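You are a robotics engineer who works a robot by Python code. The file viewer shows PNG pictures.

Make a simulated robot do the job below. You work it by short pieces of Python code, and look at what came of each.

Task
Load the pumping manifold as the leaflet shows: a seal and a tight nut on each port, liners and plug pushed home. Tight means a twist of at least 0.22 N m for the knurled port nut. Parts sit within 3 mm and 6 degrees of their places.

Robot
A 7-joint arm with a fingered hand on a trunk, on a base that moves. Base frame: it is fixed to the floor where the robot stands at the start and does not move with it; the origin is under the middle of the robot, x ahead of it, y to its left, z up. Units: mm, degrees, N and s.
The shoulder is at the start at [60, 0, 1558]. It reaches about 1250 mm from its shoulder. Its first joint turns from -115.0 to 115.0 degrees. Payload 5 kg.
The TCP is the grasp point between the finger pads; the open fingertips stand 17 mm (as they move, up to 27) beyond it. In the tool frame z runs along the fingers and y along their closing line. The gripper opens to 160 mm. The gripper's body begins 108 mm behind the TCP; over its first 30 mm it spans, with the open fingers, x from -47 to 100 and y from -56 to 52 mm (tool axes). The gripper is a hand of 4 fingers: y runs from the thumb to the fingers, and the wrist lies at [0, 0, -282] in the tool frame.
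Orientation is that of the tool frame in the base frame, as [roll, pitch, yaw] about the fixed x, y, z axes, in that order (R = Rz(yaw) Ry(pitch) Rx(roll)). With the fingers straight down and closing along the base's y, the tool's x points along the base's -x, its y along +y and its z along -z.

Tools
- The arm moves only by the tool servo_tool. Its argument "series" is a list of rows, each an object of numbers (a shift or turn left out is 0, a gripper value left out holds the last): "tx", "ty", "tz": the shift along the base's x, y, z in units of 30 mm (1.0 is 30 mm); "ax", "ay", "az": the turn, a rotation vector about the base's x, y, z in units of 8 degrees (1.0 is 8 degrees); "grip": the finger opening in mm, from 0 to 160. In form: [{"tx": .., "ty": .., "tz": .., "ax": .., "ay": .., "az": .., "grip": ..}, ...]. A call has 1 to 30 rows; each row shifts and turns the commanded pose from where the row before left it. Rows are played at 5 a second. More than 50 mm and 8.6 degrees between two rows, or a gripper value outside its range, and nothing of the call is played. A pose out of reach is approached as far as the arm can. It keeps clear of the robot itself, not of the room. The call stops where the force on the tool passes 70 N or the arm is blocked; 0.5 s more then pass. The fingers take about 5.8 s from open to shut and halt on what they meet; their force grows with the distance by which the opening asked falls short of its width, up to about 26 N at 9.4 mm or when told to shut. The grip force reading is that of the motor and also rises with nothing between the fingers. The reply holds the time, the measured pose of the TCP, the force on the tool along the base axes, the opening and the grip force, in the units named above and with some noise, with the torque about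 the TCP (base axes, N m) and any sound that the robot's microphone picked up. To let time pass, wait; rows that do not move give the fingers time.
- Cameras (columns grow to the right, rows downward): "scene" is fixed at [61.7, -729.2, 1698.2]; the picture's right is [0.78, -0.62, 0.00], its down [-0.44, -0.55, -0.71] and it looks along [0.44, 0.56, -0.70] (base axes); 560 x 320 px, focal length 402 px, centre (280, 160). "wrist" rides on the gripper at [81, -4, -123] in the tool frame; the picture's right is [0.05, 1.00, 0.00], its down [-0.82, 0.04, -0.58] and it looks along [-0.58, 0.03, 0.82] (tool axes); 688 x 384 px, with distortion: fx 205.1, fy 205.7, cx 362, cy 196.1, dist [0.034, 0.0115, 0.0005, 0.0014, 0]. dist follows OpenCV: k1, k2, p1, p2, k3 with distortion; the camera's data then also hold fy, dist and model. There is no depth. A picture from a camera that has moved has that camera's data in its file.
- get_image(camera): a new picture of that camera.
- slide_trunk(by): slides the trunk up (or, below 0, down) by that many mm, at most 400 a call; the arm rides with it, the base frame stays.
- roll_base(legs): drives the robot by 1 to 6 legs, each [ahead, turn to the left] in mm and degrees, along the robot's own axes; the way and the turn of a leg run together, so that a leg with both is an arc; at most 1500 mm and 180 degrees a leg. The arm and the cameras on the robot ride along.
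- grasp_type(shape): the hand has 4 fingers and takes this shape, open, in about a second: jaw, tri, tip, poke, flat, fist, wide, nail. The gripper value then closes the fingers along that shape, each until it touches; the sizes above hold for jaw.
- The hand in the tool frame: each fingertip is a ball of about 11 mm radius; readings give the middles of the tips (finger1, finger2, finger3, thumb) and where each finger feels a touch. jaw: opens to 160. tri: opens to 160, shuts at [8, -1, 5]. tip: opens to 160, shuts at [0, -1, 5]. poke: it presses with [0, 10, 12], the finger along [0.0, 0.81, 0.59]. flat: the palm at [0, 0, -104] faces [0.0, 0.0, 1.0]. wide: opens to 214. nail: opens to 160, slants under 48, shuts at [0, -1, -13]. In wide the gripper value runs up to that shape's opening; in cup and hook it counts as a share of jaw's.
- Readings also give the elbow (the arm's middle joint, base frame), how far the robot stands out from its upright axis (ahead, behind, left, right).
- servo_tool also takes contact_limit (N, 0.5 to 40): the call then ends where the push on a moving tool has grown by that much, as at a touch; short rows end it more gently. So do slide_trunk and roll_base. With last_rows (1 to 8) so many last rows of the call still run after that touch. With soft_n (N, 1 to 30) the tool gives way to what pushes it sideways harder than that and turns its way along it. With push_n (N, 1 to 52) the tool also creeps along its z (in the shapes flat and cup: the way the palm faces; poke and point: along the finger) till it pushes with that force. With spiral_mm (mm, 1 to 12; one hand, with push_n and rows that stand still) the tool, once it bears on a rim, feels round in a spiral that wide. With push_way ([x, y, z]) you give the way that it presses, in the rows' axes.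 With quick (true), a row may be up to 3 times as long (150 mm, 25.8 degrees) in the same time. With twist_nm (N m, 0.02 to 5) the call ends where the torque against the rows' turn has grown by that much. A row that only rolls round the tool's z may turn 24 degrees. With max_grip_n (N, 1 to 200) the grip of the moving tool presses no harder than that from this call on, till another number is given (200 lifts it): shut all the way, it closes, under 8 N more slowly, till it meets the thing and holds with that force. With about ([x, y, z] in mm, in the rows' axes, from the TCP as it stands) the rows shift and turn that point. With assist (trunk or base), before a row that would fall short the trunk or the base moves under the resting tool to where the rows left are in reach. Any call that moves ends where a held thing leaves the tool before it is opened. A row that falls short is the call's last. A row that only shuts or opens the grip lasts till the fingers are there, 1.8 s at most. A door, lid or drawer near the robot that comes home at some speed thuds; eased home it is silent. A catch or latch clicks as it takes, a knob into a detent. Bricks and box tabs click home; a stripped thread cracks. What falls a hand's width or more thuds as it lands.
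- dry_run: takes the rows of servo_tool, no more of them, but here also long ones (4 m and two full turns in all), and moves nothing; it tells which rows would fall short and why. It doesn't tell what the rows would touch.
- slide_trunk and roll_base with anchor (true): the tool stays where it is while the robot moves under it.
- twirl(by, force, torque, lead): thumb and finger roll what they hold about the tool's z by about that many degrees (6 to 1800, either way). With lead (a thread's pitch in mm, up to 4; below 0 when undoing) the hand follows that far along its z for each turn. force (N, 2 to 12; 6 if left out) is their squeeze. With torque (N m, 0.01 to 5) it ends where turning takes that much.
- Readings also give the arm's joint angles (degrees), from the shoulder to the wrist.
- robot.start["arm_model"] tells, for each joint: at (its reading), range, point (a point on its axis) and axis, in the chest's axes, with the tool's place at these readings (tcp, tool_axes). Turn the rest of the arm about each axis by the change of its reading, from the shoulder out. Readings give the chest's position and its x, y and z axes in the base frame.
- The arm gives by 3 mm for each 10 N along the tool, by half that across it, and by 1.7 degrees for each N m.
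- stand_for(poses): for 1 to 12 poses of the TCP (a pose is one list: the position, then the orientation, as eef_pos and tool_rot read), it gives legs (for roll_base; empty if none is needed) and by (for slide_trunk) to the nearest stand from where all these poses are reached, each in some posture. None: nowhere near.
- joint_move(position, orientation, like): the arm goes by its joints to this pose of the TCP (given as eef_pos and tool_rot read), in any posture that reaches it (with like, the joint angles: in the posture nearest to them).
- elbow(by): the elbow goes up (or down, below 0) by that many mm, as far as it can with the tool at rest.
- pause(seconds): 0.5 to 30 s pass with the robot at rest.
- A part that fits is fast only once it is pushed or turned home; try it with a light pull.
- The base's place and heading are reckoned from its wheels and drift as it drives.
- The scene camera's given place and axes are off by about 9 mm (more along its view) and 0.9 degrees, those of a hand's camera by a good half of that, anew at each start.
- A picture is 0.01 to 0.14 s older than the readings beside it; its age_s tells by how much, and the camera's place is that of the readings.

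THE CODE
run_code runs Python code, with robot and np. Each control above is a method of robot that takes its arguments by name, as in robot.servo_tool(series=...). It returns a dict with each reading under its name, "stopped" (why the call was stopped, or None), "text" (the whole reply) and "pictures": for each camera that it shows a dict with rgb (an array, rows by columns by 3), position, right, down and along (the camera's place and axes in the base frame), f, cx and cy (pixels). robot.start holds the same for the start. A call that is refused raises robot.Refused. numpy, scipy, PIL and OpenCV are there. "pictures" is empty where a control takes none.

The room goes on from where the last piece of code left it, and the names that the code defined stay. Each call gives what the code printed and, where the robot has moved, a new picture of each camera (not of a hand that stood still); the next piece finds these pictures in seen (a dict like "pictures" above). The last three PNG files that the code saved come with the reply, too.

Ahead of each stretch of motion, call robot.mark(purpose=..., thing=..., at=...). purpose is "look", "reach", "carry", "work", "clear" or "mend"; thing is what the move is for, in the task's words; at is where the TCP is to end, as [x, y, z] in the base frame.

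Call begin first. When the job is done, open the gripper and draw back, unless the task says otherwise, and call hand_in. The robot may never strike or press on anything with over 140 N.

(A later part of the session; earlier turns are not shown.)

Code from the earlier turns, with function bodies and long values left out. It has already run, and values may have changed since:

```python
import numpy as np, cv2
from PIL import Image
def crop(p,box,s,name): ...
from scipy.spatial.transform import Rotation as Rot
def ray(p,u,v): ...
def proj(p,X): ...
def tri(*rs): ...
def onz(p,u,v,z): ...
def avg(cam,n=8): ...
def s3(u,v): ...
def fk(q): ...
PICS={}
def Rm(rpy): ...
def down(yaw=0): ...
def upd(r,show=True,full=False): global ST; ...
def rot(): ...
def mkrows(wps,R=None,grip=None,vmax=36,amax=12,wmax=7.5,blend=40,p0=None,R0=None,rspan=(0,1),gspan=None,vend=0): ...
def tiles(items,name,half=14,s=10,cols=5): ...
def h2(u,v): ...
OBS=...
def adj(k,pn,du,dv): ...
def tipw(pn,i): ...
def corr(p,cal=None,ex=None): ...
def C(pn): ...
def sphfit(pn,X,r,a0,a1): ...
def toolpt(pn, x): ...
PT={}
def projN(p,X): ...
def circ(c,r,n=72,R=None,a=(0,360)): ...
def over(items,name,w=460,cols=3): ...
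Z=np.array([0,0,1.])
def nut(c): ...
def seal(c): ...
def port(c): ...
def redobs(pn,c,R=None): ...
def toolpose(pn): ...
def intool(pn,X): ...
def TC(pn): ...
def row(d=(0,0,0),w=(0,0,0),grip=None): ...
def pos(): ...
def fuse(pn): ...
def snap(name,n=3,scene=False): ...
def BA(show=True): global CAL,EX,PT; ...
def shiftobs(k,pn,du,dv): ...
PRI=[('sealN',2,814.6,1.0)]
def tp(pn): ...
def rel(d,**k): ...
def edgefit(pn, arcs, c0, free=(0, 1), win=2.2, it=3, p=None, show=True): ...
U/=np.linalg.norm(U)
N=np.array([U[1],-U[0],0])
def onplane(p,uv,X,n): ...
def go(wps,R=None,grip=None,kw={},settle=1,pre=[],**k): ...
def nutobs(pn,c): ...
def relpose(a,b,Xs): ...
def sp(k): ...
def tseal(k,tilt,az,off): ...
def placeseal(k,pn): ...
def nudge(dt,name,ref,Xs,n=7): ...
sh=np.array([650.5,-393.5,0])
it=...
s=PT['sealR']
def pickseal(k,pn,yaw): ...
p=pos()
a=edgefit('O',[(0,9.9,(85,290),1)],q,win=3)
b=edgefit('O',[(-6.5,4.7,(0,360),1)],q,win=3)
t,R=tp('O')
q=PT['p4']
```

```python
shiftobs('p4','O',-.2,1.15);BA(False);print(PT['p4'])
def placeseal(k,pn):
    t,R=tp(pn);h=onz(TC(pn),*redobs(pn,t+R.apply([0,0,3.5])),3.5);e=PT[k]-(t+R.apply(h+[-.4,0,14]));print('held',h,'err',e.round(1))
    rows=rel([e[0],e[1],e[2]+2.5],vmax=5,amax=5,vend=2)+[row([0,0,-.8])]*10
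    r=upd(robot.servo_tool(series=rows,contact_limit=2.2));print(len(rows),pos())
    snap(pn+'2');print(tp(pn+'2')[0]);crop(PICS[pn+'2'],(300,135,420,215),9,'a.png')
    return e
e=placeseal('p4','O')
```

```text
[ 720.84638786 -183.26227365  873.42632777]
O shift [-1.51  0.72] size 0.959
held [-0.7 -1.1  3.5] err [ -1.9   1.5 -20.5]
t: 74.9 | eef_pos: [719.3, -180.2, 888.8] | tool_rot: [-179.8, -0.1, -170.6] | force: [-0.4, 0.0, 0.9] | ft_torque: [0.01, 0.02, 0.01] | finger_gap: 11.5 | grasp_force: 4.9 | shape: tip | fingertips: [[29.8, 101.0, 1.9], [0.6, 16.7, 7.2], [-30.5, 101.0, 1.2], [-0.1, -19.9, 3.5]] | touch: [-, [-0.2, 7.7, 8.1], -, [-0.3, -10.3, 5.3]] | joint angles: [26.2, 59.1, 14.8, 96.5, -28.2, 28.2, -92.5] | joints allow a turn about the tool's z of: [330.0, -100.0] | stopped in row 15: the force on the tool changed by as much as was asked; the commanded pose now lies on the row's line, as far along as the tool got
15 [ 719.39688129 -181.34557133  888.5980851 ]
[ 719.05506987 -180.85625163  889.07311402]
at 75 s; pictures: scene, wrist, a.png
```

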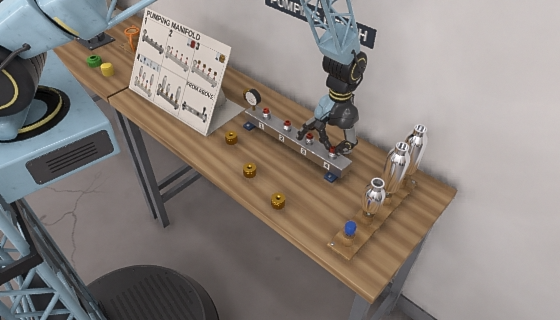

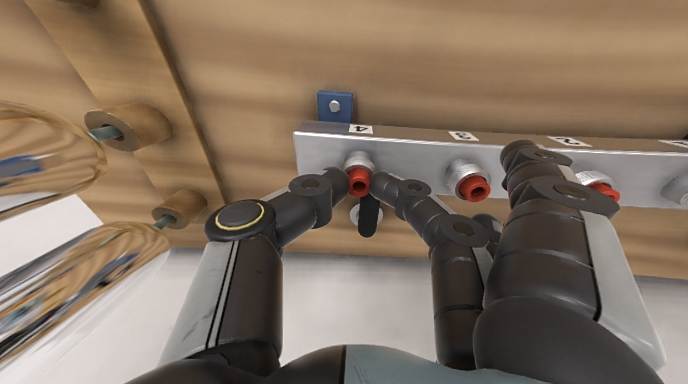

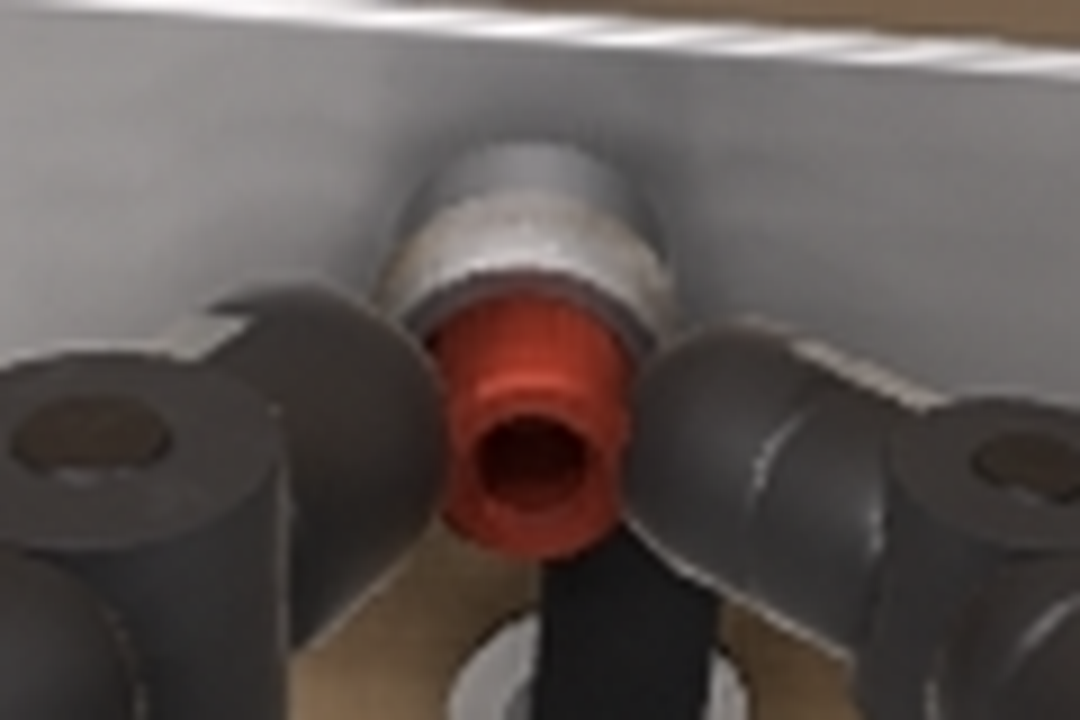

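```python
p=pos()
robot.mark(purpose='clear',thing='seal',at=[p[0],p[1],905])
r=upd(robot.servo_tool(series=[row([0,0,.4],grip=28),row(grip=28)]))
snap('O5');crop(PICS['O5'],(300,135,420,215),6,'a.png')
q=PT['p1'];p=pos();tgt=q+down(-40).apply([2.5,-.5,0])
robot.mark(purpose='mend',thing='seal',at=[tgt[0],tgt[1],889])
go([[p[0],p[1],930],[tgt[0],tgt[1],930],[tgt[0],tgt[1],905]],down(-40),vmax=34,amax=9,blend=[25,20],rspan=(.1,.6),settle=2)
snap('P');print(tp('P')[0])
over([(pn,tseal('p1',20,145,(3.2,10.2))) for pn in('P','K5','M5')],'b.png')
```

```text
t: 76.6 | eef_pos: [719.7, -181.1, 888.9] | tool_rot: [-179.8, -0.1, -170.6] | force: [-0.2, -0.4, 0.1] | ft_torque: [0.01, -0.01, 0.0] | finger_gap: 29.4 | grasp_force: 0.1 | shape: tip | fingertips: [[29.5, 121.9, -11.6], [0.9, 24.9, 6.1], [-30.2, 120.6, -10.4], [-0.9, -27.8, 3.4]] | joint angles: [26.1, 59.1, 14.9, 96.5, -28.2, 28.3, -92.5] | joints allow a turn about the tool's z of: [330.0, -100.0]
t: 80.5 | eef_pos: [677.1, 83.0, 903.8] | tool_rot: [-180.0, 0.2, 139.6] | force: [-0.6, 0.3, 0.0] | mean force: [-0.14, 0.0, -0.15] | ft_torque: [-0.02, -0.01, -0.02] | finger_gap: 29.1 | grasp_force: 0.0 | shape: tip | fingertips: [[30.2, 125.1, -14.8], [0.9, 24.9, 6.1], [-29.9, 124.9, -15.1], [-0.9, -27.8, 3.4]] | joint angles: [-5.7, 52.9, 2.5, 107.3, -6.4, 19.8, -36.4] | joints allow a turn about the tool's z of: [270.0, -180.0]
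[676.59429342  83.34941195 904.7424836 ]
at 81 s; pictures: scene, wrist, a.png, b.png
```

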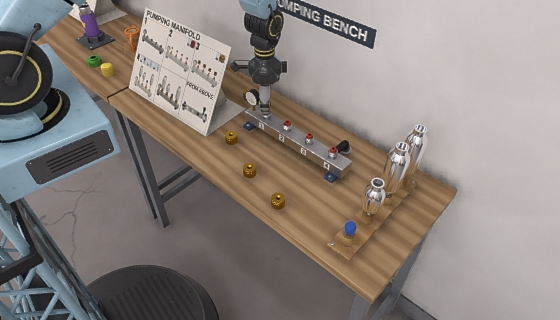

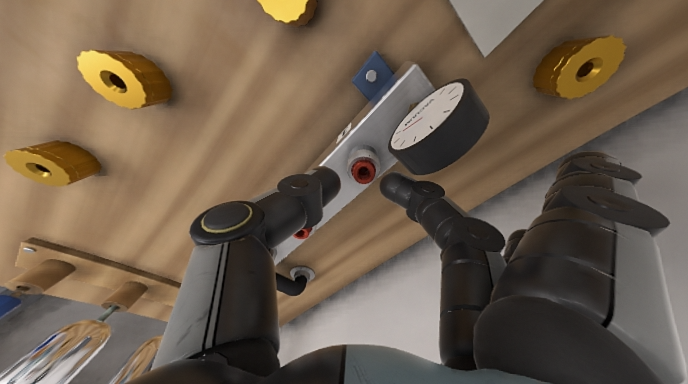

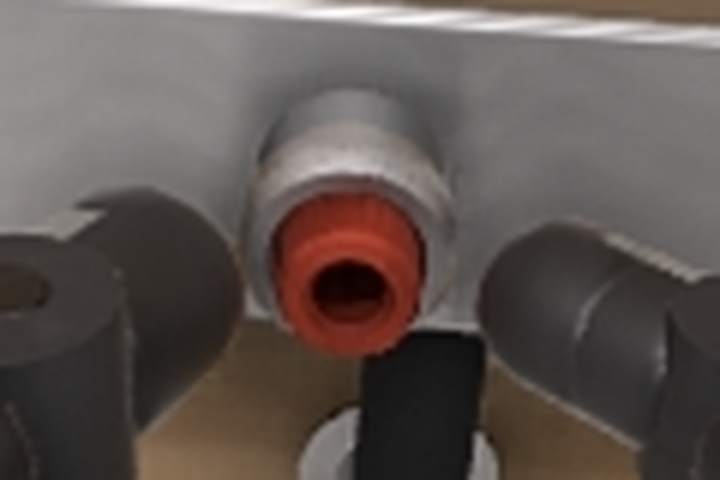

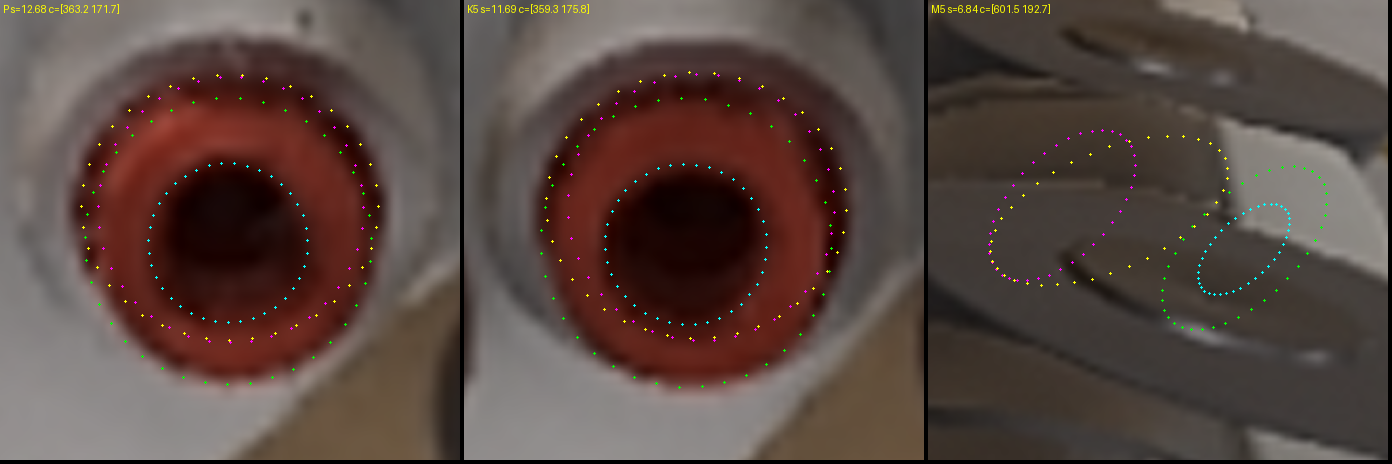

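```python
t,R=tp('P');az=np.array([np.cos(np.radians(145)),np.sin(np.radians(145)),0]);tg=PT['p1']+2.6*az+R.apply([0,.6,0]);tg[2]=888.7
r=upd(robot.servo_tool(series=rel(tg-t,vmax=5,amax=4)+[row()],contact_limit=2))
snap('P2');t,R=tp('P2');print(t,tg)
over([('P2',tseal('p1',20,145,(3.2,10.2)),40),('P2',nut(PT['nutB'])),('P2',nut(PT['nutD']))],'b.png')
```

```text
t: 82.0 | eef_pos: [677.6, 84.8, 889.2] | tool_rot: [-180.0, 0.2, 139.6] | force: [-1.1, -0.4, 0.2] | ft_torque: [-0.02, 0.01, -0.02] | finger_gap: 29.1 | grasp_force: 0.1 | shape: tip | fingertips: [[30.2, 125.1, -14.8], [0.9, 24.9, 6.1], [-29.9, 124.9, -15.1], [-0.9, -27.8, 3.4]] | joint angles: [-6.1, 54.6, 2.4, 106.4, -6.4, 19.0, -36.1] | joints allow a turn about the tool's z of: [270.0, -180.0]
[677.25550648  85.45037715 889.23466749] [677.74613089  85.77786242 888.7       ]
at 82 s; pictures: scene, wrist, b.png
```

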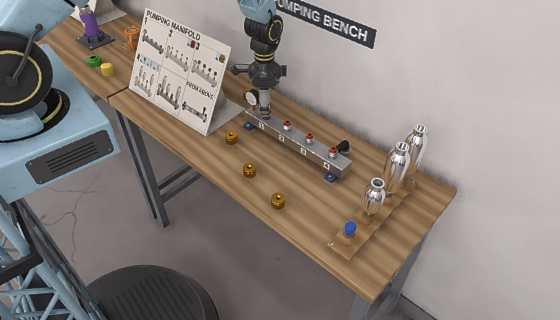

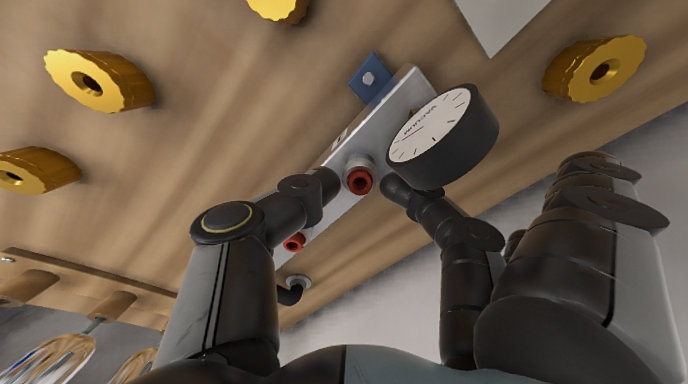

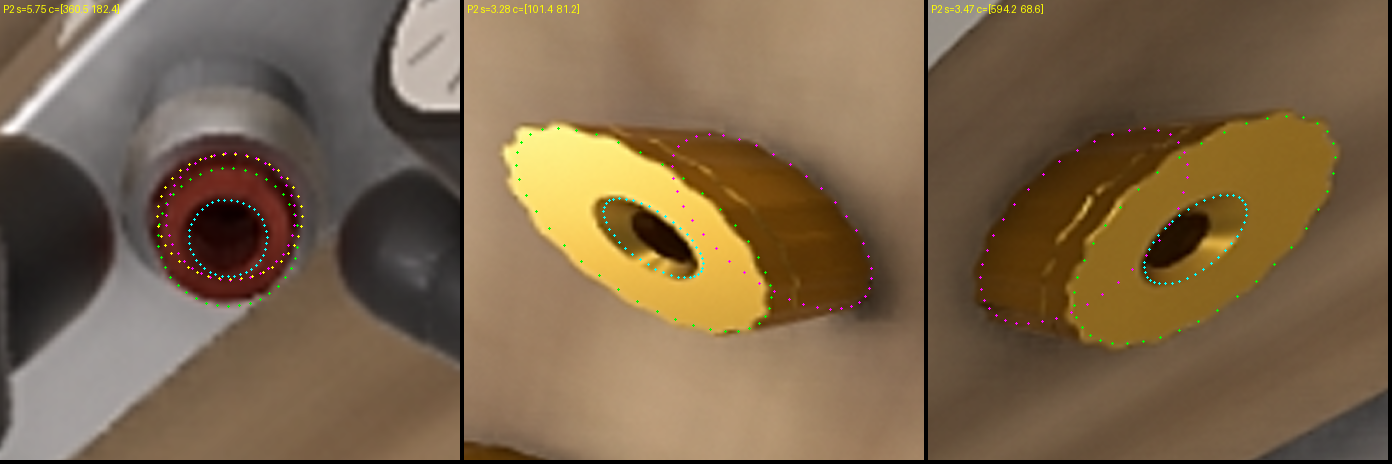

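```python
r=upd(robot.servo_tool(series=[row(grip=0),row(grip=0)],max_grip_n=5))
snap('P3');crop(PICS['P3'],(300,135,420,215),9,'a.png')
```

```text
t: 83.7 | eef_pos: [677.6, 84.8, 889.5] | tool_rot: [-180.0, 0.2, 139.6] | force: [0.9, 0.7, 0.9] | mean force: [0.18, 0.19, 0.26] | ft_torque: [-0.01, -0.03, -0.04] | finger_gap: 15.3 | grasp_force: 5.1 | shape: tip | fingertips: [[29.0, 107.8, -1.6], [0.6, 15.9, 6.1], [-30.3, 108.0, -2.0], [-0.2, -20.0, 3.7]] | touch: [-, [0.0, 9.5, 7.9], -, [-0.1, -8.8, 4.7]] | joint angles: [-6.0, 54.6, 2.4, 106.4, -6.4, 19.0, -36.1] | joints allow a turn about the tool's z of: [270.0, -180.0]
at 84 s; pictures: scene, wrist, a.png
```

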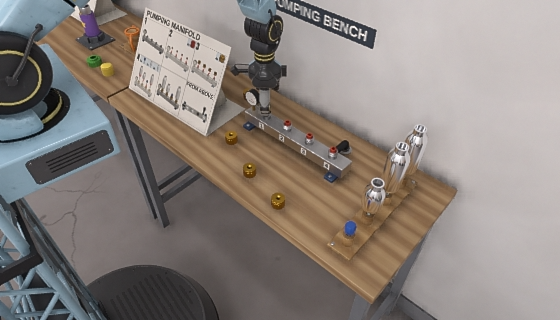

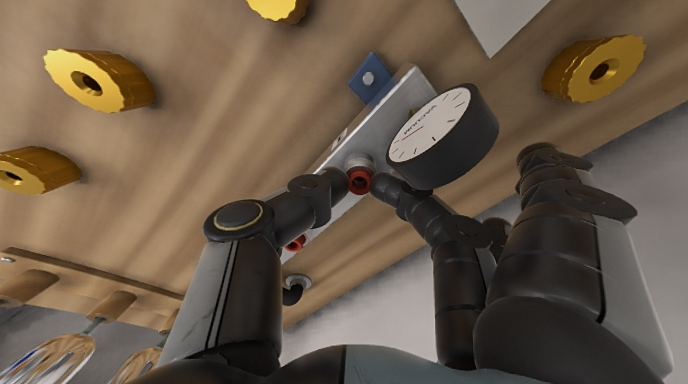

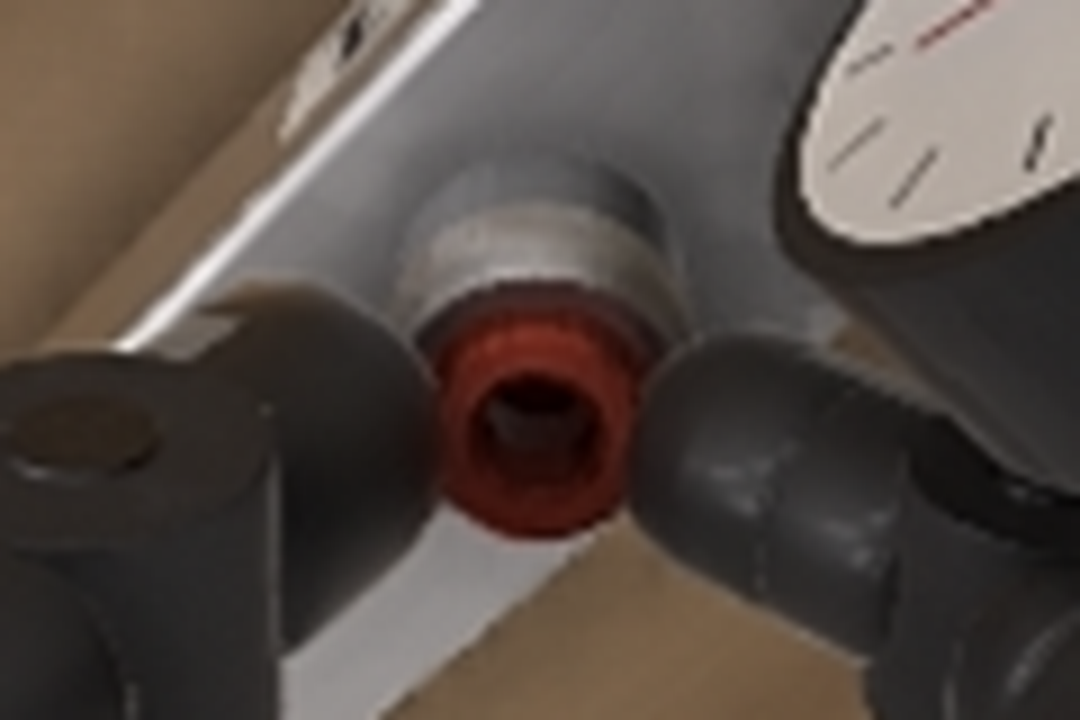

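```python
ax=np.cross(Z,down(-38).apply([1,0,0]));azv=down(-38).apply([1,0,0])
t,R=tp('P3');ab=PT['p1']-10*azv-t;ab[2]=-15.4;print(ab)
f=np.array([.1,.2,.2,.2,.2,.1])
rows=[row((azv*1.0+2.5*Z)*k,-20*ax*k) for k in f]+[row(),row()]
r=upd(robot.servo_tool(series=rows,about=[float(x) for x in ab]))
snap('P4');crop(PICS['P4'],(300,135,420,215),9,'a.png');t4,R4=tp('P4');print(t4)
m=tseal('p1',20,143,(3.2,10.2));D=R4*R.inv()
m4=[(t4+D.apply(c-t-.5*Z*0),rr,D*RR) for c,rr,RR in m[:3]];print(m4[2][0]-PT['p1'])
over([('P4',m4+[(PT['p1'],12.3)],26),('P4',[(PT['p1'],9.9),(PT['p1'],12.3),(PT['p1']-13*Z,13.8)],26)],'b.png',w=640,cols=2)
```

```text
[ 10.06992737  -7.41388119 -15.4       ]
t: 85.4 | eef_pos: [681.5, 83.5, 893.4] | tool_rot: [-179.2, -19.8, 139.5] | force: [0.6, -0.6, 0.2] | mean force: [0.11, 0.05, 0.24] | ft_torque: [0.0, -0.03, -0.03] | finger_gap: 14.4 | grasp_force: 5.2 | shape: tip | fingertips: [[30.4, 101.1, 2.2], [0.6, 15.9, 6.1], [-30.4, 101.8, 2.2], [-0.2, -20.0, 3.7]] | touch: [-, [0.9, 7.8, 7.4], -, [0.5, -9.2, 3.6]] | joint angles: [9.1, 61.1, 15.4, 93.8, -1.9, 41.6, -47.7] | joints allow a turn about the tool's z of: [260.0, -170.0]
[681.59428133  84.00010812 893.32709979]
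[0.27580103 2.11251421 0.67970929]
at 85 s; pictures: scene, wrist, a.png, b.png
```

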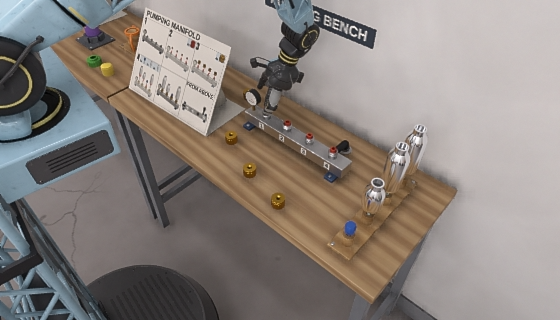

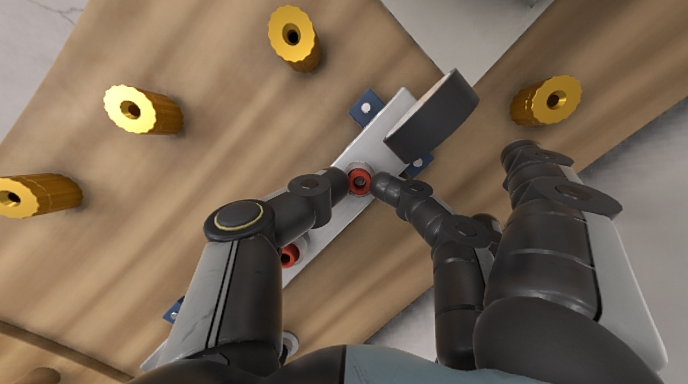

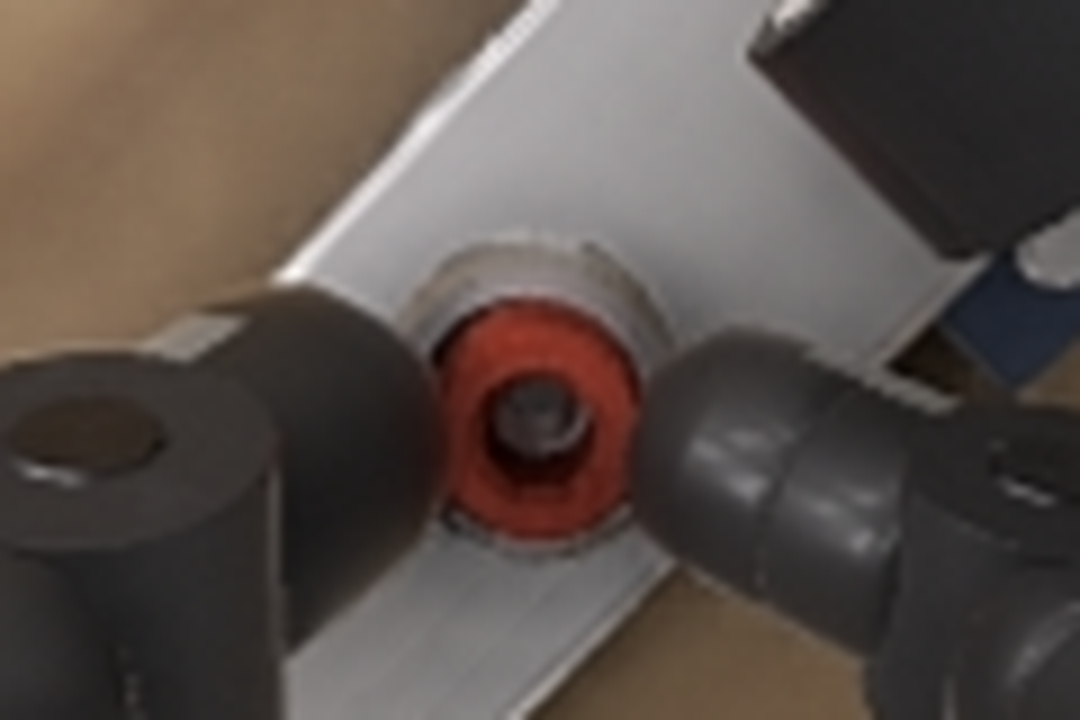

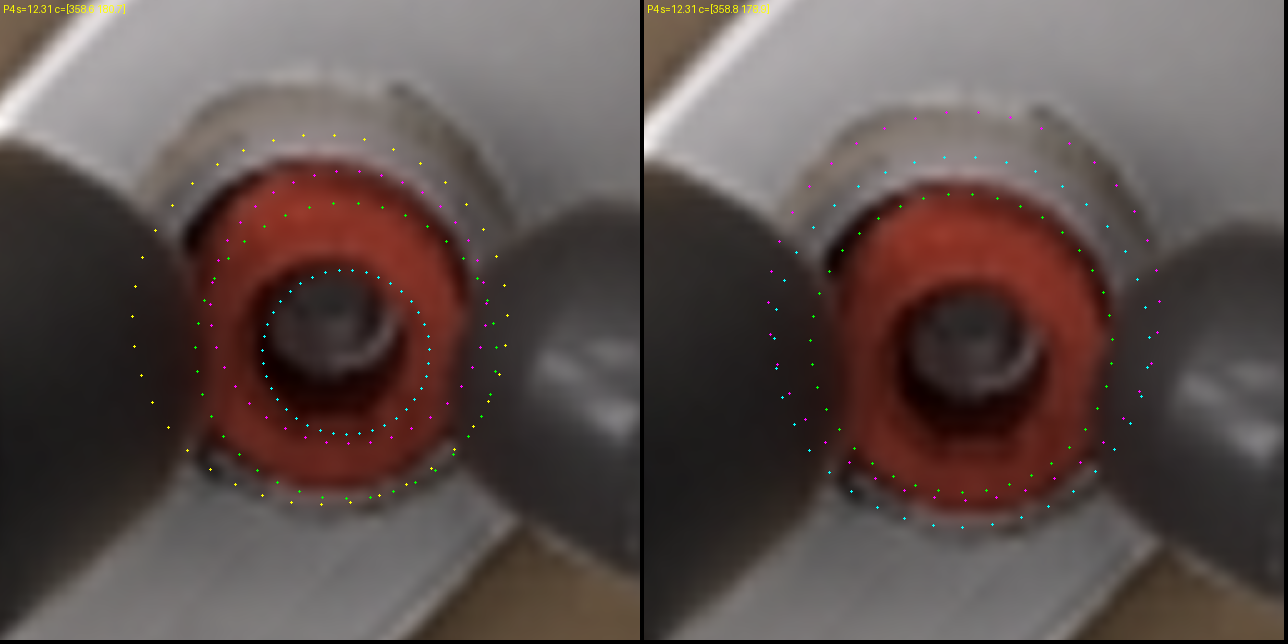

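```python
d=-.8*azv+down(-40).apply([0,-.7,0])
r=upd(robot.servo_tool(series=[row(d),row()]+[row([0,0,-.8])]*9,contact_limit=2.2));print(pos())
snap('P5');crop(PICS['P5'],(300,135,420,215),9,'a.png');print(tp('P5')[0]);relpose('P4','P5',[PT['nutA'],PT['nutB'],PT['nutD'],PT['foot1']])
```

```text
t: 88.1 | eef_pos: [682.1, 81.6, 888.1] | tool_rot: [-179.3, -19.7, 139.4] | force: [-0.4, 0.4, 1.2] | ft_torque: [-0.03, 0.04, -0.05] | finger_gap: 14.5 | grasp_force: 5.0 | shape: tip | fingertips: [[30.4, 101.1, 2.2], [0.6, 15.9, 6.1], [-30.4, 101.8, 2.2], [-0.2, -20.0, 3.7]] | touch: [-, [1.0, 9.3, 8.0], -, [0.2, -8.8, 4.0]] | joint angles: [9.2, 61.6, 15.3, 93.5, -1.9, 41.5, -47.8] | joints allow a turn about the tool's z of: [260.0, -170.0] | stopped in row 11: the force on the tool changed by as much as was asked; the commanded pose now lies on the row's line, as far along as the tool got
[682.43743895  81.43149614 888.35902522]
[682.08582497  81.46393052 888.33697343]
P4 P5 [ 1.08 -1.75 -4.45] tool [-3.35 -0.59  3.53] 0.13
at 88 s; pictures: scene, wrist, a.png
```

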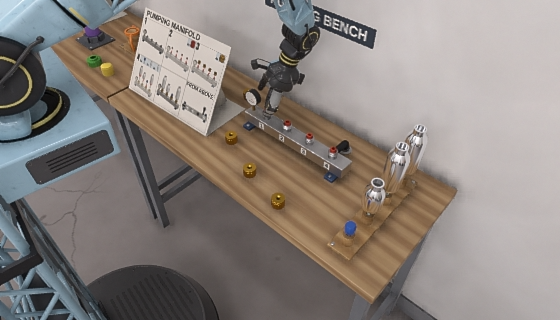

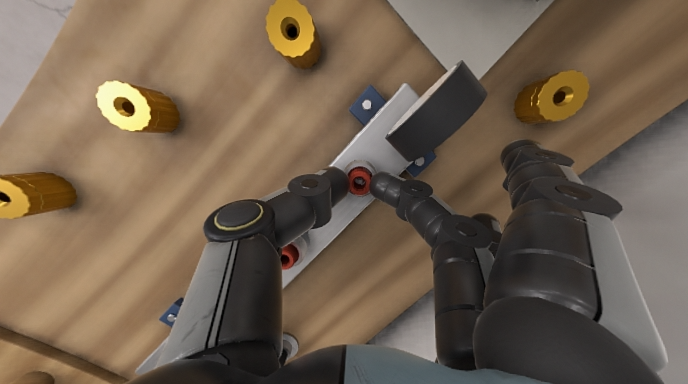

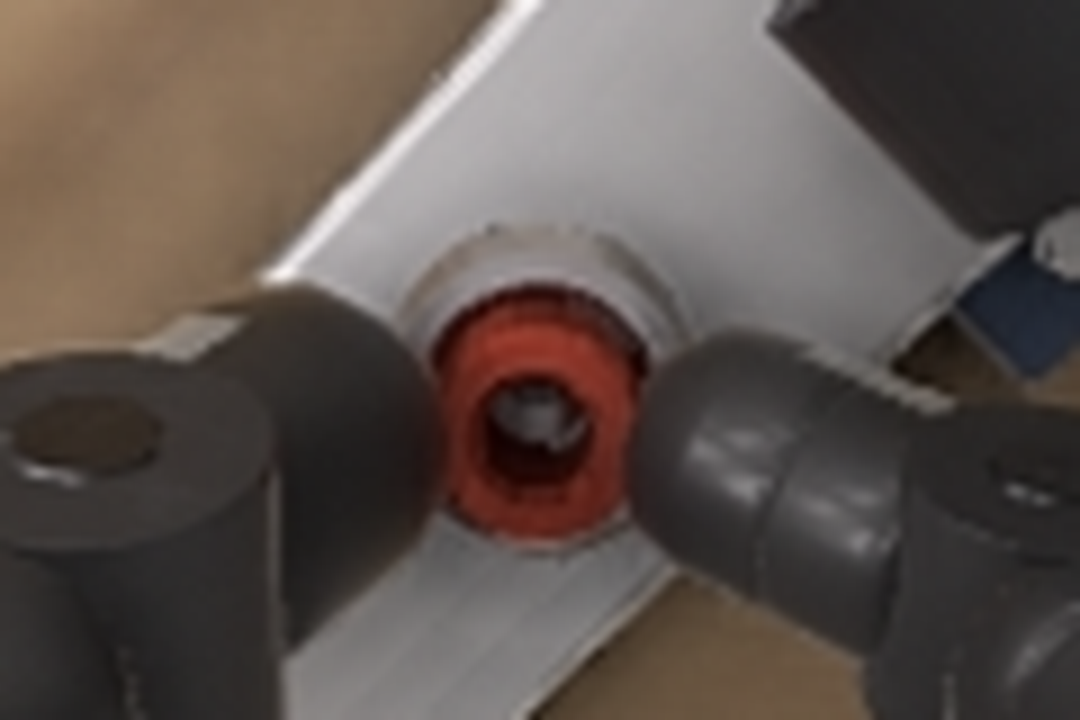

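```python
p=pos()
robot.mark(purpose='clear',thing='seal',at=[p[0],p[1],905])
r=upd(robot.servo_tool(series=[row(azv*.5+.3*Z,grip=30),row(grip=30)]))
snap('P6');crop(PICS['P6'],(300,135,420,215),7,'a.png')
for pn,uvs in [('A',[h2(640,481),h2(860,472),h2(1376,444)]),('P',[(688,62),(560,146),(340,279)]),('O',[(250,240),(688,265)]),('As',[h2(912,380),h2(700,272),h2(500,160)])]:
    for uv in uvs: X=onz(C(pn),*uv,800.7);print(pn,X,round((X-PT['p1'])@N,1))
print('nutD',(PT['nutD']-PT['p1'])@N)
im=Image.new('RGB',(1500,700))
for i,(pn,box,s) in enumerate([('S0',(190,35,260,140),6),('A',(568,60,688,230),4),('J',(520,10,688,230),3)]):
    crop(PICS[pn],box,s,'t.png');im.paste(Image.open('t.png'),([0,430,920][i],0))
import os;os.remove('t.png');im.save('b.png')
```

```text
t: 89.9 | eef_pos: [681.6, 81.7, 888.2] | tool_rot: [-179.3, -19.7, 139.4] | force: [0.2, 0.5, -0.3] | ft_torque: [0.02, -0.05, 0.01] | finger_gap: 30.2 | grasp_force: 0.0 | shape: tip | fingertips: [[30.5, 124.0, -15.1], [0.2, 26.1, 6.1], [-31.1, 120.9, -11.8], [0.1, -27.1, 3.8]] | joint angles: [9.2, 61.5, 15.3, 93.7, -1.9, 41.3, -47.8] | joints allow a turn about the tool's z of: [270.0, -170.0]
A [ 930.1 -351.6  800.7] 181.4
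A [890.8 -32.2 800.7] 191.2
A [790.5 554.8 800.7] 181.4
P [795.4 338.1 800.7] 153.3
P [818.6 252.4 800.7] 163.2
P [ 868.  -112.2  800.7] 156.5
O [ 928.3 -323.1  800.7] 184.0
O [816.  350.8 800.7] 175.6
As [ 945.3 -479.9  800.7] 176.9
As [ 873.3 -119.9  800.7] 160.5
As [804.9 349.9 800.7] 164.5
nutD 82.24802020585854
at 90 s; pictures: scene, wrist, a.png, b.png
```

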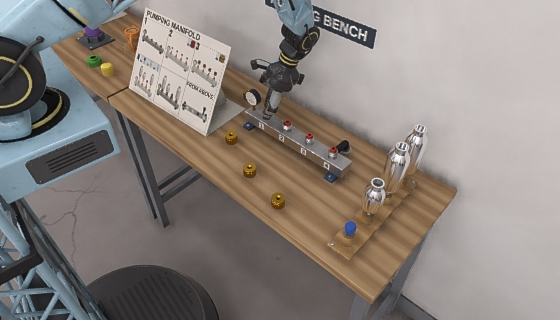

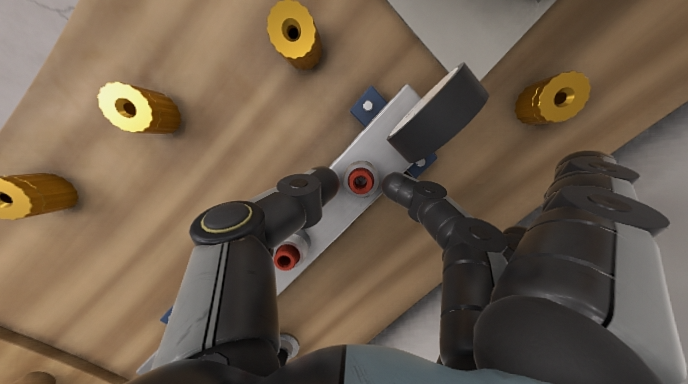

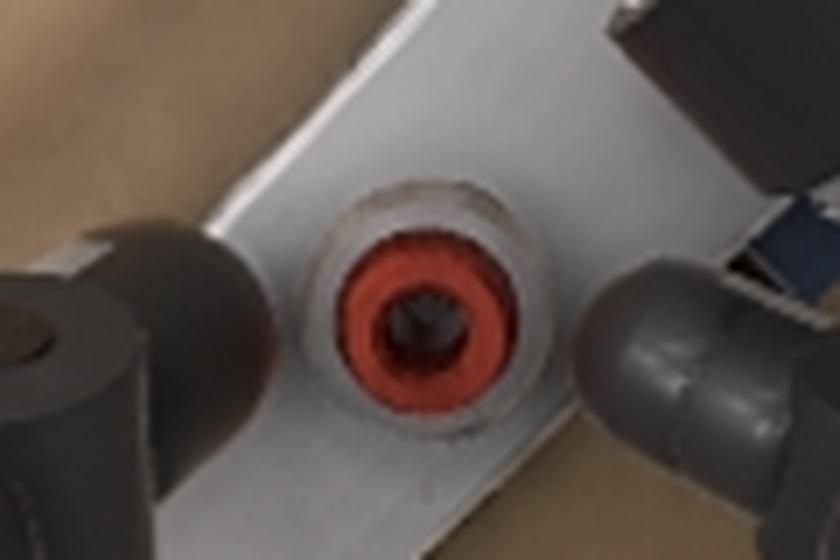

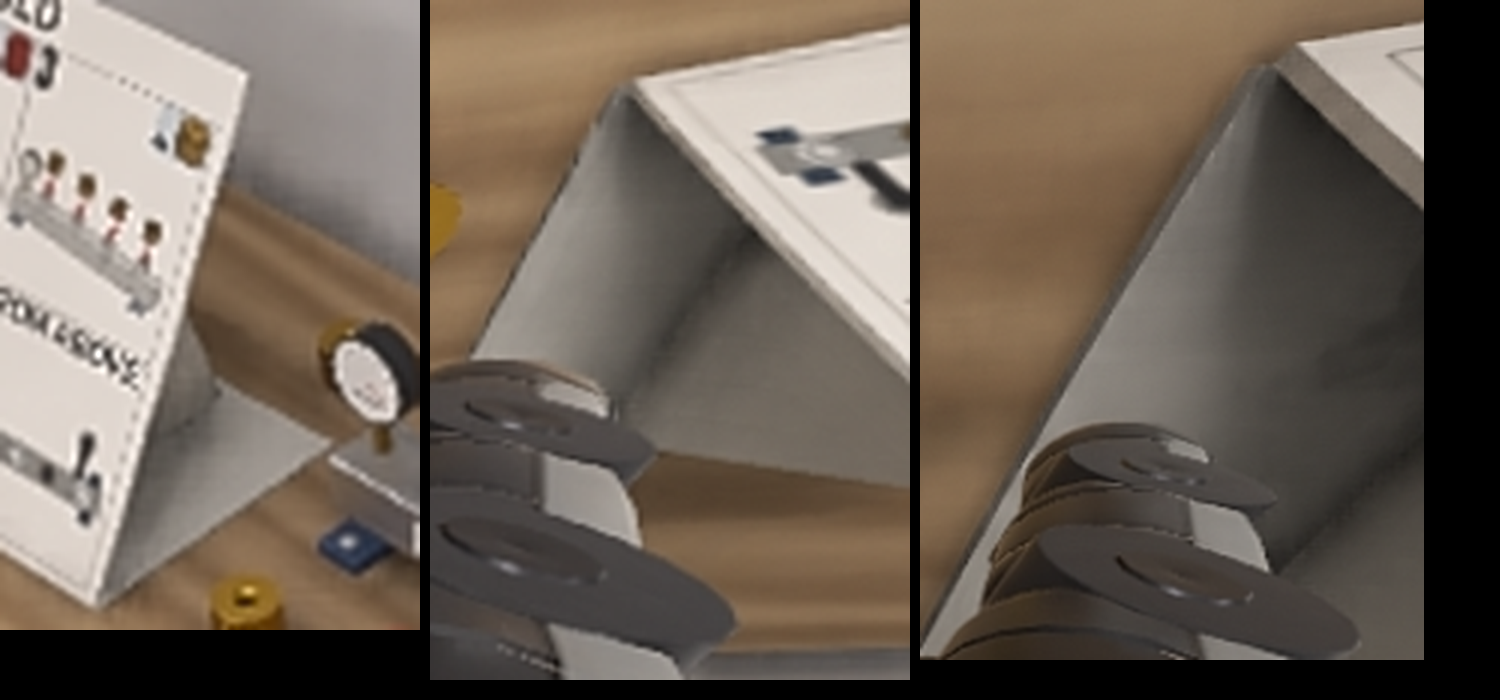

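```python
def M(n,u,z): X=PT['p1']+n*N+u*U;X[2]=z;return X
s=PT['nutD'];p=pos()
robot.mark(purpose='reach',thing='knurled port nut',at=[s[0],s[1],825])
wp=[[p[0],p[1],918],M(88,25,915),M(88,95,866),[s[0],s[1],860]]
rows=mkrows(wp,down(9),grip=54,vmax=22,amax=7,blend=[16,35,30],rspan=(.07,.45),gspan=.2)
print(len(rows),robot.dry_run(series=rows)['text'])
X=p.copy();R=rot()
for r_ in rows:
    X=X+30*np.array([r_['tx'],r_['ty'],r_['tz']]);R=Rot.from_rotvec(np.radians(8*np.array([r_['ax'],r_['ay'],r_['az']])))*R
    f=lambda v:(lambda Y:np.array([(Y-PT['p1'])@N,(Y-PT['p1'])@U,Y[2]]).round().astype(int).tolist())(X+R.apply(v))
    print(f([0,0,0]),'f1',f([30,125,-14]),'f3',f([-30,125,-14]),'mid',f([0,45,-11]),'cam',f([100,0,-135]),'wr',f([0,0,-282]))
```

```text
22 every row is in reach
fingertips at the last pose, as now bent (base frame): [[685.0, 382.0, 874.0], [730.0, 290.0, 854.0], [745.0, 388.0, 871.0], [739.0, 236.0, 856.0]]
[2, -3, 892] f1 [81, 97, 913] f3 [118, 54, 893] mid [39, 24, 901] cam [-28, 35, 1052] wr [67, -72, 1157]
[2, -3, 899] f1 [81, 97, 921] f3 [118, 54, 901] mid [39, 24, 909] cam [-28, 35, 1060] wr [67, -72, 1165]
[3, -2, 911] f1 [79, 100, 933] f3 [118, 59, 914] mid [39, 26, 921] cam [-30, 36, 1071] wr [67, -68, 1177]
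[14, 1, 917] f1 [76, 112, 941] f3 [120, 75, 924] mid [46, 33, 929] cam [-31, 37, 1075] wr [72, -53, 1188]
[27, 5, 917] f1 [75, 123, 941] f3 [123, 92, 927] mid [54, 41, 929] cam [-29, 38, 1072] wr [79, -37, 1191]
[40, 10, 917] f1 [72, 133, 940] f3 [125, 107, 929] mid [62, 49, 929] cam [-27, 38, 1068] wr [84, -22, 1193]
[54, 14, 916] f1 [70, 140, 938] f3 [126, 120, 930] mid [70, 55, 929] cam [-23, 37, 1064] wr [88, -8, 1195]
[66, 19, 915] f1 [67, 147, 935] f3 [125, 134, 930] mid [77, 62, 927] cam [-20, 35, 1059] wr [90, 6, 1196]
[77, 27, 912] f1 [61, 154, 929] f3 [121, 148, 926] mid [82, 71, 923] cam [-17, 35, 1051] wr [89, 21, 1193]
[84, 37, 906] f1 [54, 162, 920] f3 [114, 162, 920] mid [84, 82, 917] cam [-16, 37, 1041] wr [84, 37, 1188]
[88, 48, 899] f1 [57, 173, 913] f3 [117, 173, 913] mid [87, 93, 910] cam [-12, 48, 1034] wr [88, 48, 1181]
[88, 59, 891] f1 [57, 184, 905] f3 [117, 185, 905] mid [88, 104, 902] cam [-12, 59, 1026] wr [88, 59, 1173]
[88, 71, 883] f1 [57, 196, 897] f3 [117, 196, 897] mid [88, 116, 894] cam [-12, 70, 1018] wr [88, 71, 1165]
[88, 83, 876] f1 [57, 207, 890] f3 [117, 208, 890] mid [88, 128, 887] cam [-12, 82, 1011] wr [88, 83, 1158]
[87, 95, 870] f1 [57, 220, 884] f3 [117, 220, 884] mid [87, 140, 881] cam [-13, 95, 1005] wr [87, 95, 1152]
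[87, 108, 866] f1 [56, 233, 880] f3 [116, 233, 880] mid [87, 153, 877] cam [-13, 108, 1001] wr [87, 108, 1148]
[86, 122, 864] f1 [55, 247, 878] f3 [115, 247, 878] mid [86, 167, 875] cam [-14, 121, 999] wr [86, 122, 1146]
[85, 136, 863] f1 [54, 260, 877] f3 [114, 261, 877] mid [85, 181, 874] cam [-15, 135, 998] wr [85, 136, 1145]
[84, 149, 862] f1 [53, 274, 876] f3 [113, 274, 876] mid [84, 194, 873] cam [-16, 149, 997] wr [84, 149, 1144]
[83, 160, 861] f1 [52, 285, 875] f3 [112, 285, 875] mid [83, 205, 872] cam [-17, 160, 996] wr [83, 160, 1143]
[82, 167, 860] f1 [52, 292, 874] f3 [112, 292, 874] mid [82, 212, 871] cam [-18, 166, 995] wr [82, 167, 1142]
[82, 169, 860] f1 [52, 294, 874] f3 [112, 294, 874] mid [82, 214, 871] cam [-18, 169, 995] wr [82, 169, 1142]
at 90 s; pictures: scene, wrist
```

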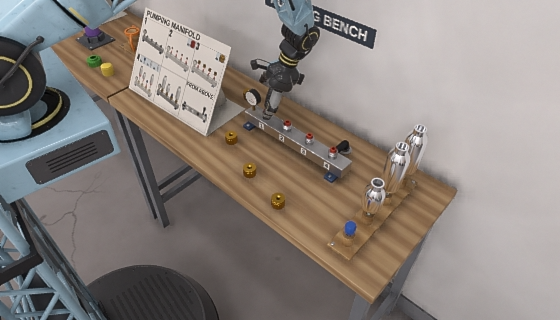

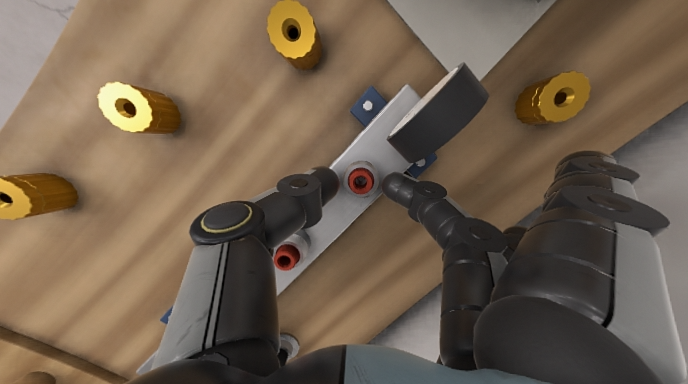

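```python
r=upd(robot.servo_tool(series=rows+[row(),row()]))
snap('Q');OBS['nutD']['Q']=nutobs('Q',PT['nutD']);OBS['nutD']['P']=nutobs('P',PT['nutD']);OBS['nutD']['P6']=nutobs('P6',PT['nutD']);BA(False);print(tp('Q')[0],PT['nutD'])
over([('Q',nut(PT['nutD']),50)],'a.png',w=600)
```

```text
t: 94.9 | eef_pos: [735.3, 265.2, 859.8] | tool_rot: [-180.0, -0.1, -171.0] | force: [0.1, -0.8, 0.9] | mean force: [0.15, 0.0, 0.25] | ft_torque: [0.0, 0.01, 0.02] | finger_gap: 52.4 | grasp_force: 0.0 | shape: tip | fingertips: [[30.5, 124.0, -15.1], [0.5, 36.7, 5.4], [-29.8, 122.0, -13.2], [-0.3, -39.8, 3.2]] | joint angles: [-12.1, 64.3, 13.5, 87.8, -24.2, 31.0, -59.9] | joints allow a turn about the tool's z of: [290.0, -140.0]
Q nut shift [0.7  0.05] size 1.001
P nut shift [-0.65  0.42] size 1.01
P6 nut shift [-0.78  0.03] size 1.009
[735.10582169 264.38045619 859.94382305] [734.98229703 263.45250974 828.16836689]
at 95 s; pictures: scene, wrist, a.png
```

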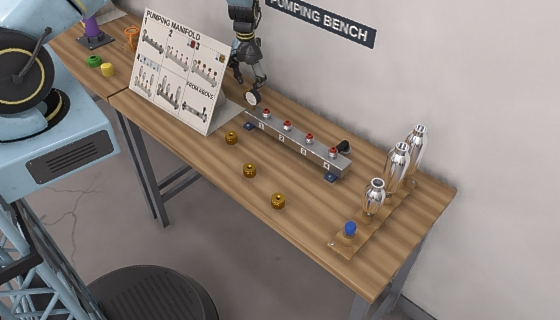

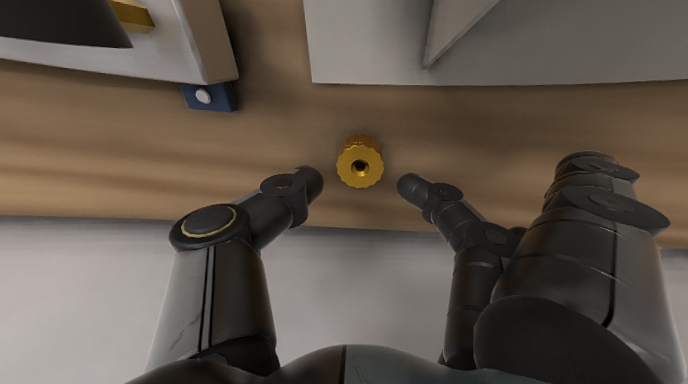

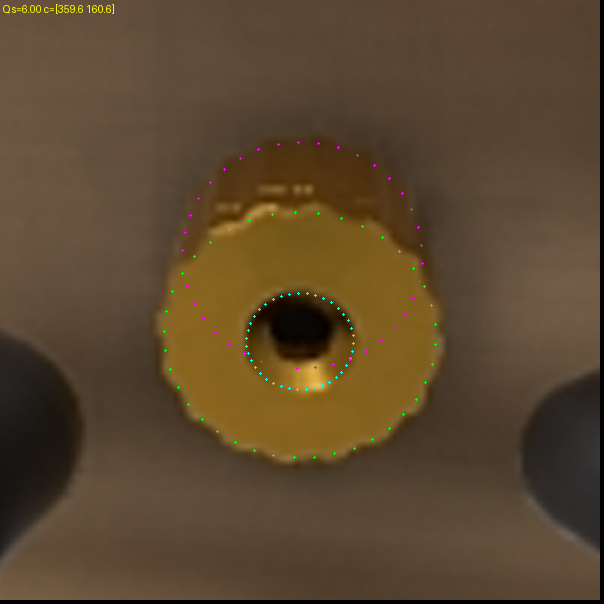

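```python
def picknut(k,pn,yaw):
    t,R=tp(pn);e=PT[k]+R.apply([0,.6,0])-t;e[2]=823.7-t[2]
    r=upd(robot.servo_tool(series=rel(e,R=down(yaw),vmax=12,amax=6)+[row()]))
    r=upd(robot.servo_tool(series=[row(grip=0),row(grip=0)],max_grip_n=10))
    snap(pn+'2');t,R=tp(pn+'2');h=onz(TC(pn),*nutobs(pn+'2',PT[k]),t[2]-828.5);print(t,'held',h)
    over([(pn+'2',nut(t+R.apply(h)),50)],'b.png',w=500)
    assert 30<r['finger_gap']<42 and r['grasp_force']>6 and np.abs(h[:2]).max()<3.5
    return h
h=picknut('nutD','Q',9)
p=pos();q=PT['p1']
robot.mark(purpose='carry',thing='knurled port nut',at=[q[0],q[1],888])
go([[p[0],p[1],858],M(86,95,866),M(80,15,925),[q[0],q[1],930],[q[0],q[1],918]],down(-70),vmax=24,amax=7,blend=[20,30,30,10],rspan=(.55,.95),settle=2)
snap('R',scene=True);t,R=tp('R');print(t)
over([('R',nut(t+R.apply(h))+port(q),50),('Rs',nut(t+R.apply(h))+port(q))],'a.png',w=640)
```

```text
t: 96.2 | eef_pos: [734.8, 263.7, 823.0] | tool_rot: [-179.9, -0.1, -171.0] | force: [-0.6, 0.8, 0.1] | ft_torque: [0.0, 0.02, 0.01] | finger_gap: 52.4 | grasp_force: 0.1 | shape: tip | fingertips: [[30.5, 124.0, -15.1], [0.5, 36.7, 5.4], [-29.8, 122.0, -13.2], [-0.3, -39.8, 3.2]] | joint angles: [-12.6, 67.6, 12.8, 86.0, -24.7, 29.3, -59.6] | joints allow a turn about the tool's z of: [290.0, -140.0]
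t: 97.9 | eef_pos: [734.7, 263.6, 823.0] | tool_rot: [-180.0, 0.0, -171.0] | force: [-0.6, 0.3, -1.2] | mean force: [-0.06, 0.02, 0.15] | ft_torque: [0.01, 0.0, -0.03] | finger_gap: 34.7 | grasp_force: 10.0 | shape: tip | fingertips: [[29.9, 108.5, -3.5], [-0.5, 28.0, 6.2], [-30.0, 108.4, -2.1], [0.2, -29.6, 3.8]] | touch: [-, [-1.6, 20.1, 5.5], -, [1.3, -20.2, 3.4]] | joint angles: [-12.6, 67.6, 12.8, 86.1, -24.7, 29.2, -59.6] | joints allow a turn about the tool's z of: [290.0, -140.0]
Q2 nut shift [0.5 0.1] size 1.028
[734.30065739 264.40755021 823.88880541] held [-0.4 -0.7 -4.6]
t: 104.3 | eef_pos: [681.0, 83.7, 917.0] | tool_rot: [-179.8, 0.0, 110.3] | force: [-0.2, 0.0, -2.1] | ft_torque: [0.0, 0.05, 0.02] | finger_gap: 34.2 | grasp_force: 9.6 | shape: tip | fingertips: [[29.8, 96.2, 3.9], [-0.5, 28.0, 6.2], [-30.5, 95.8, 3.9], [0.2, -29.6, 3.8]] | touch: [-, [-0.9, 19.5, 5.4], -, [1.1, -20.3, 3.8]] | joint angles: [-8.6, 51.8, -1.2, 106.9, 2.0, 21.5, -14.3] | joints allow a turn about the tool's z of: [240.0, -210.0]
t: 104.8 | eef_pos: [681.0, 83.9, 917.2] | tool_rot: [-179.8, 0.1, 110.3] | force: [0.1, 0.2, -1.6] | mean force: [-0.28, -0.08, -1.49] | ft_torque: [0.0, 0.0, 0.01] | finger_gap: 34.2 | grasp_force: 9.4 | shape: tip | fingertips: [[29.8, 96.2, 3.9], [-0.5, 28.0, 6.2], [-30.5, 95.8, 3.9], [0.2, -29.6, 3.8]] | touch: [-, [-0.5, 19.5, 6.6], -, [1.0, -20.1, 4.1]] | joint angles: [-8.6, 51.8, -1.1, 106.9, 2.0, 21.4, -14.3] | joints allow a turn about the tool's z of: [240.0, -210.0]
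[680.72308458  83.95218584 917.45369416]
at 105 s; pictures: scene, wrist, b.png, a.png
```

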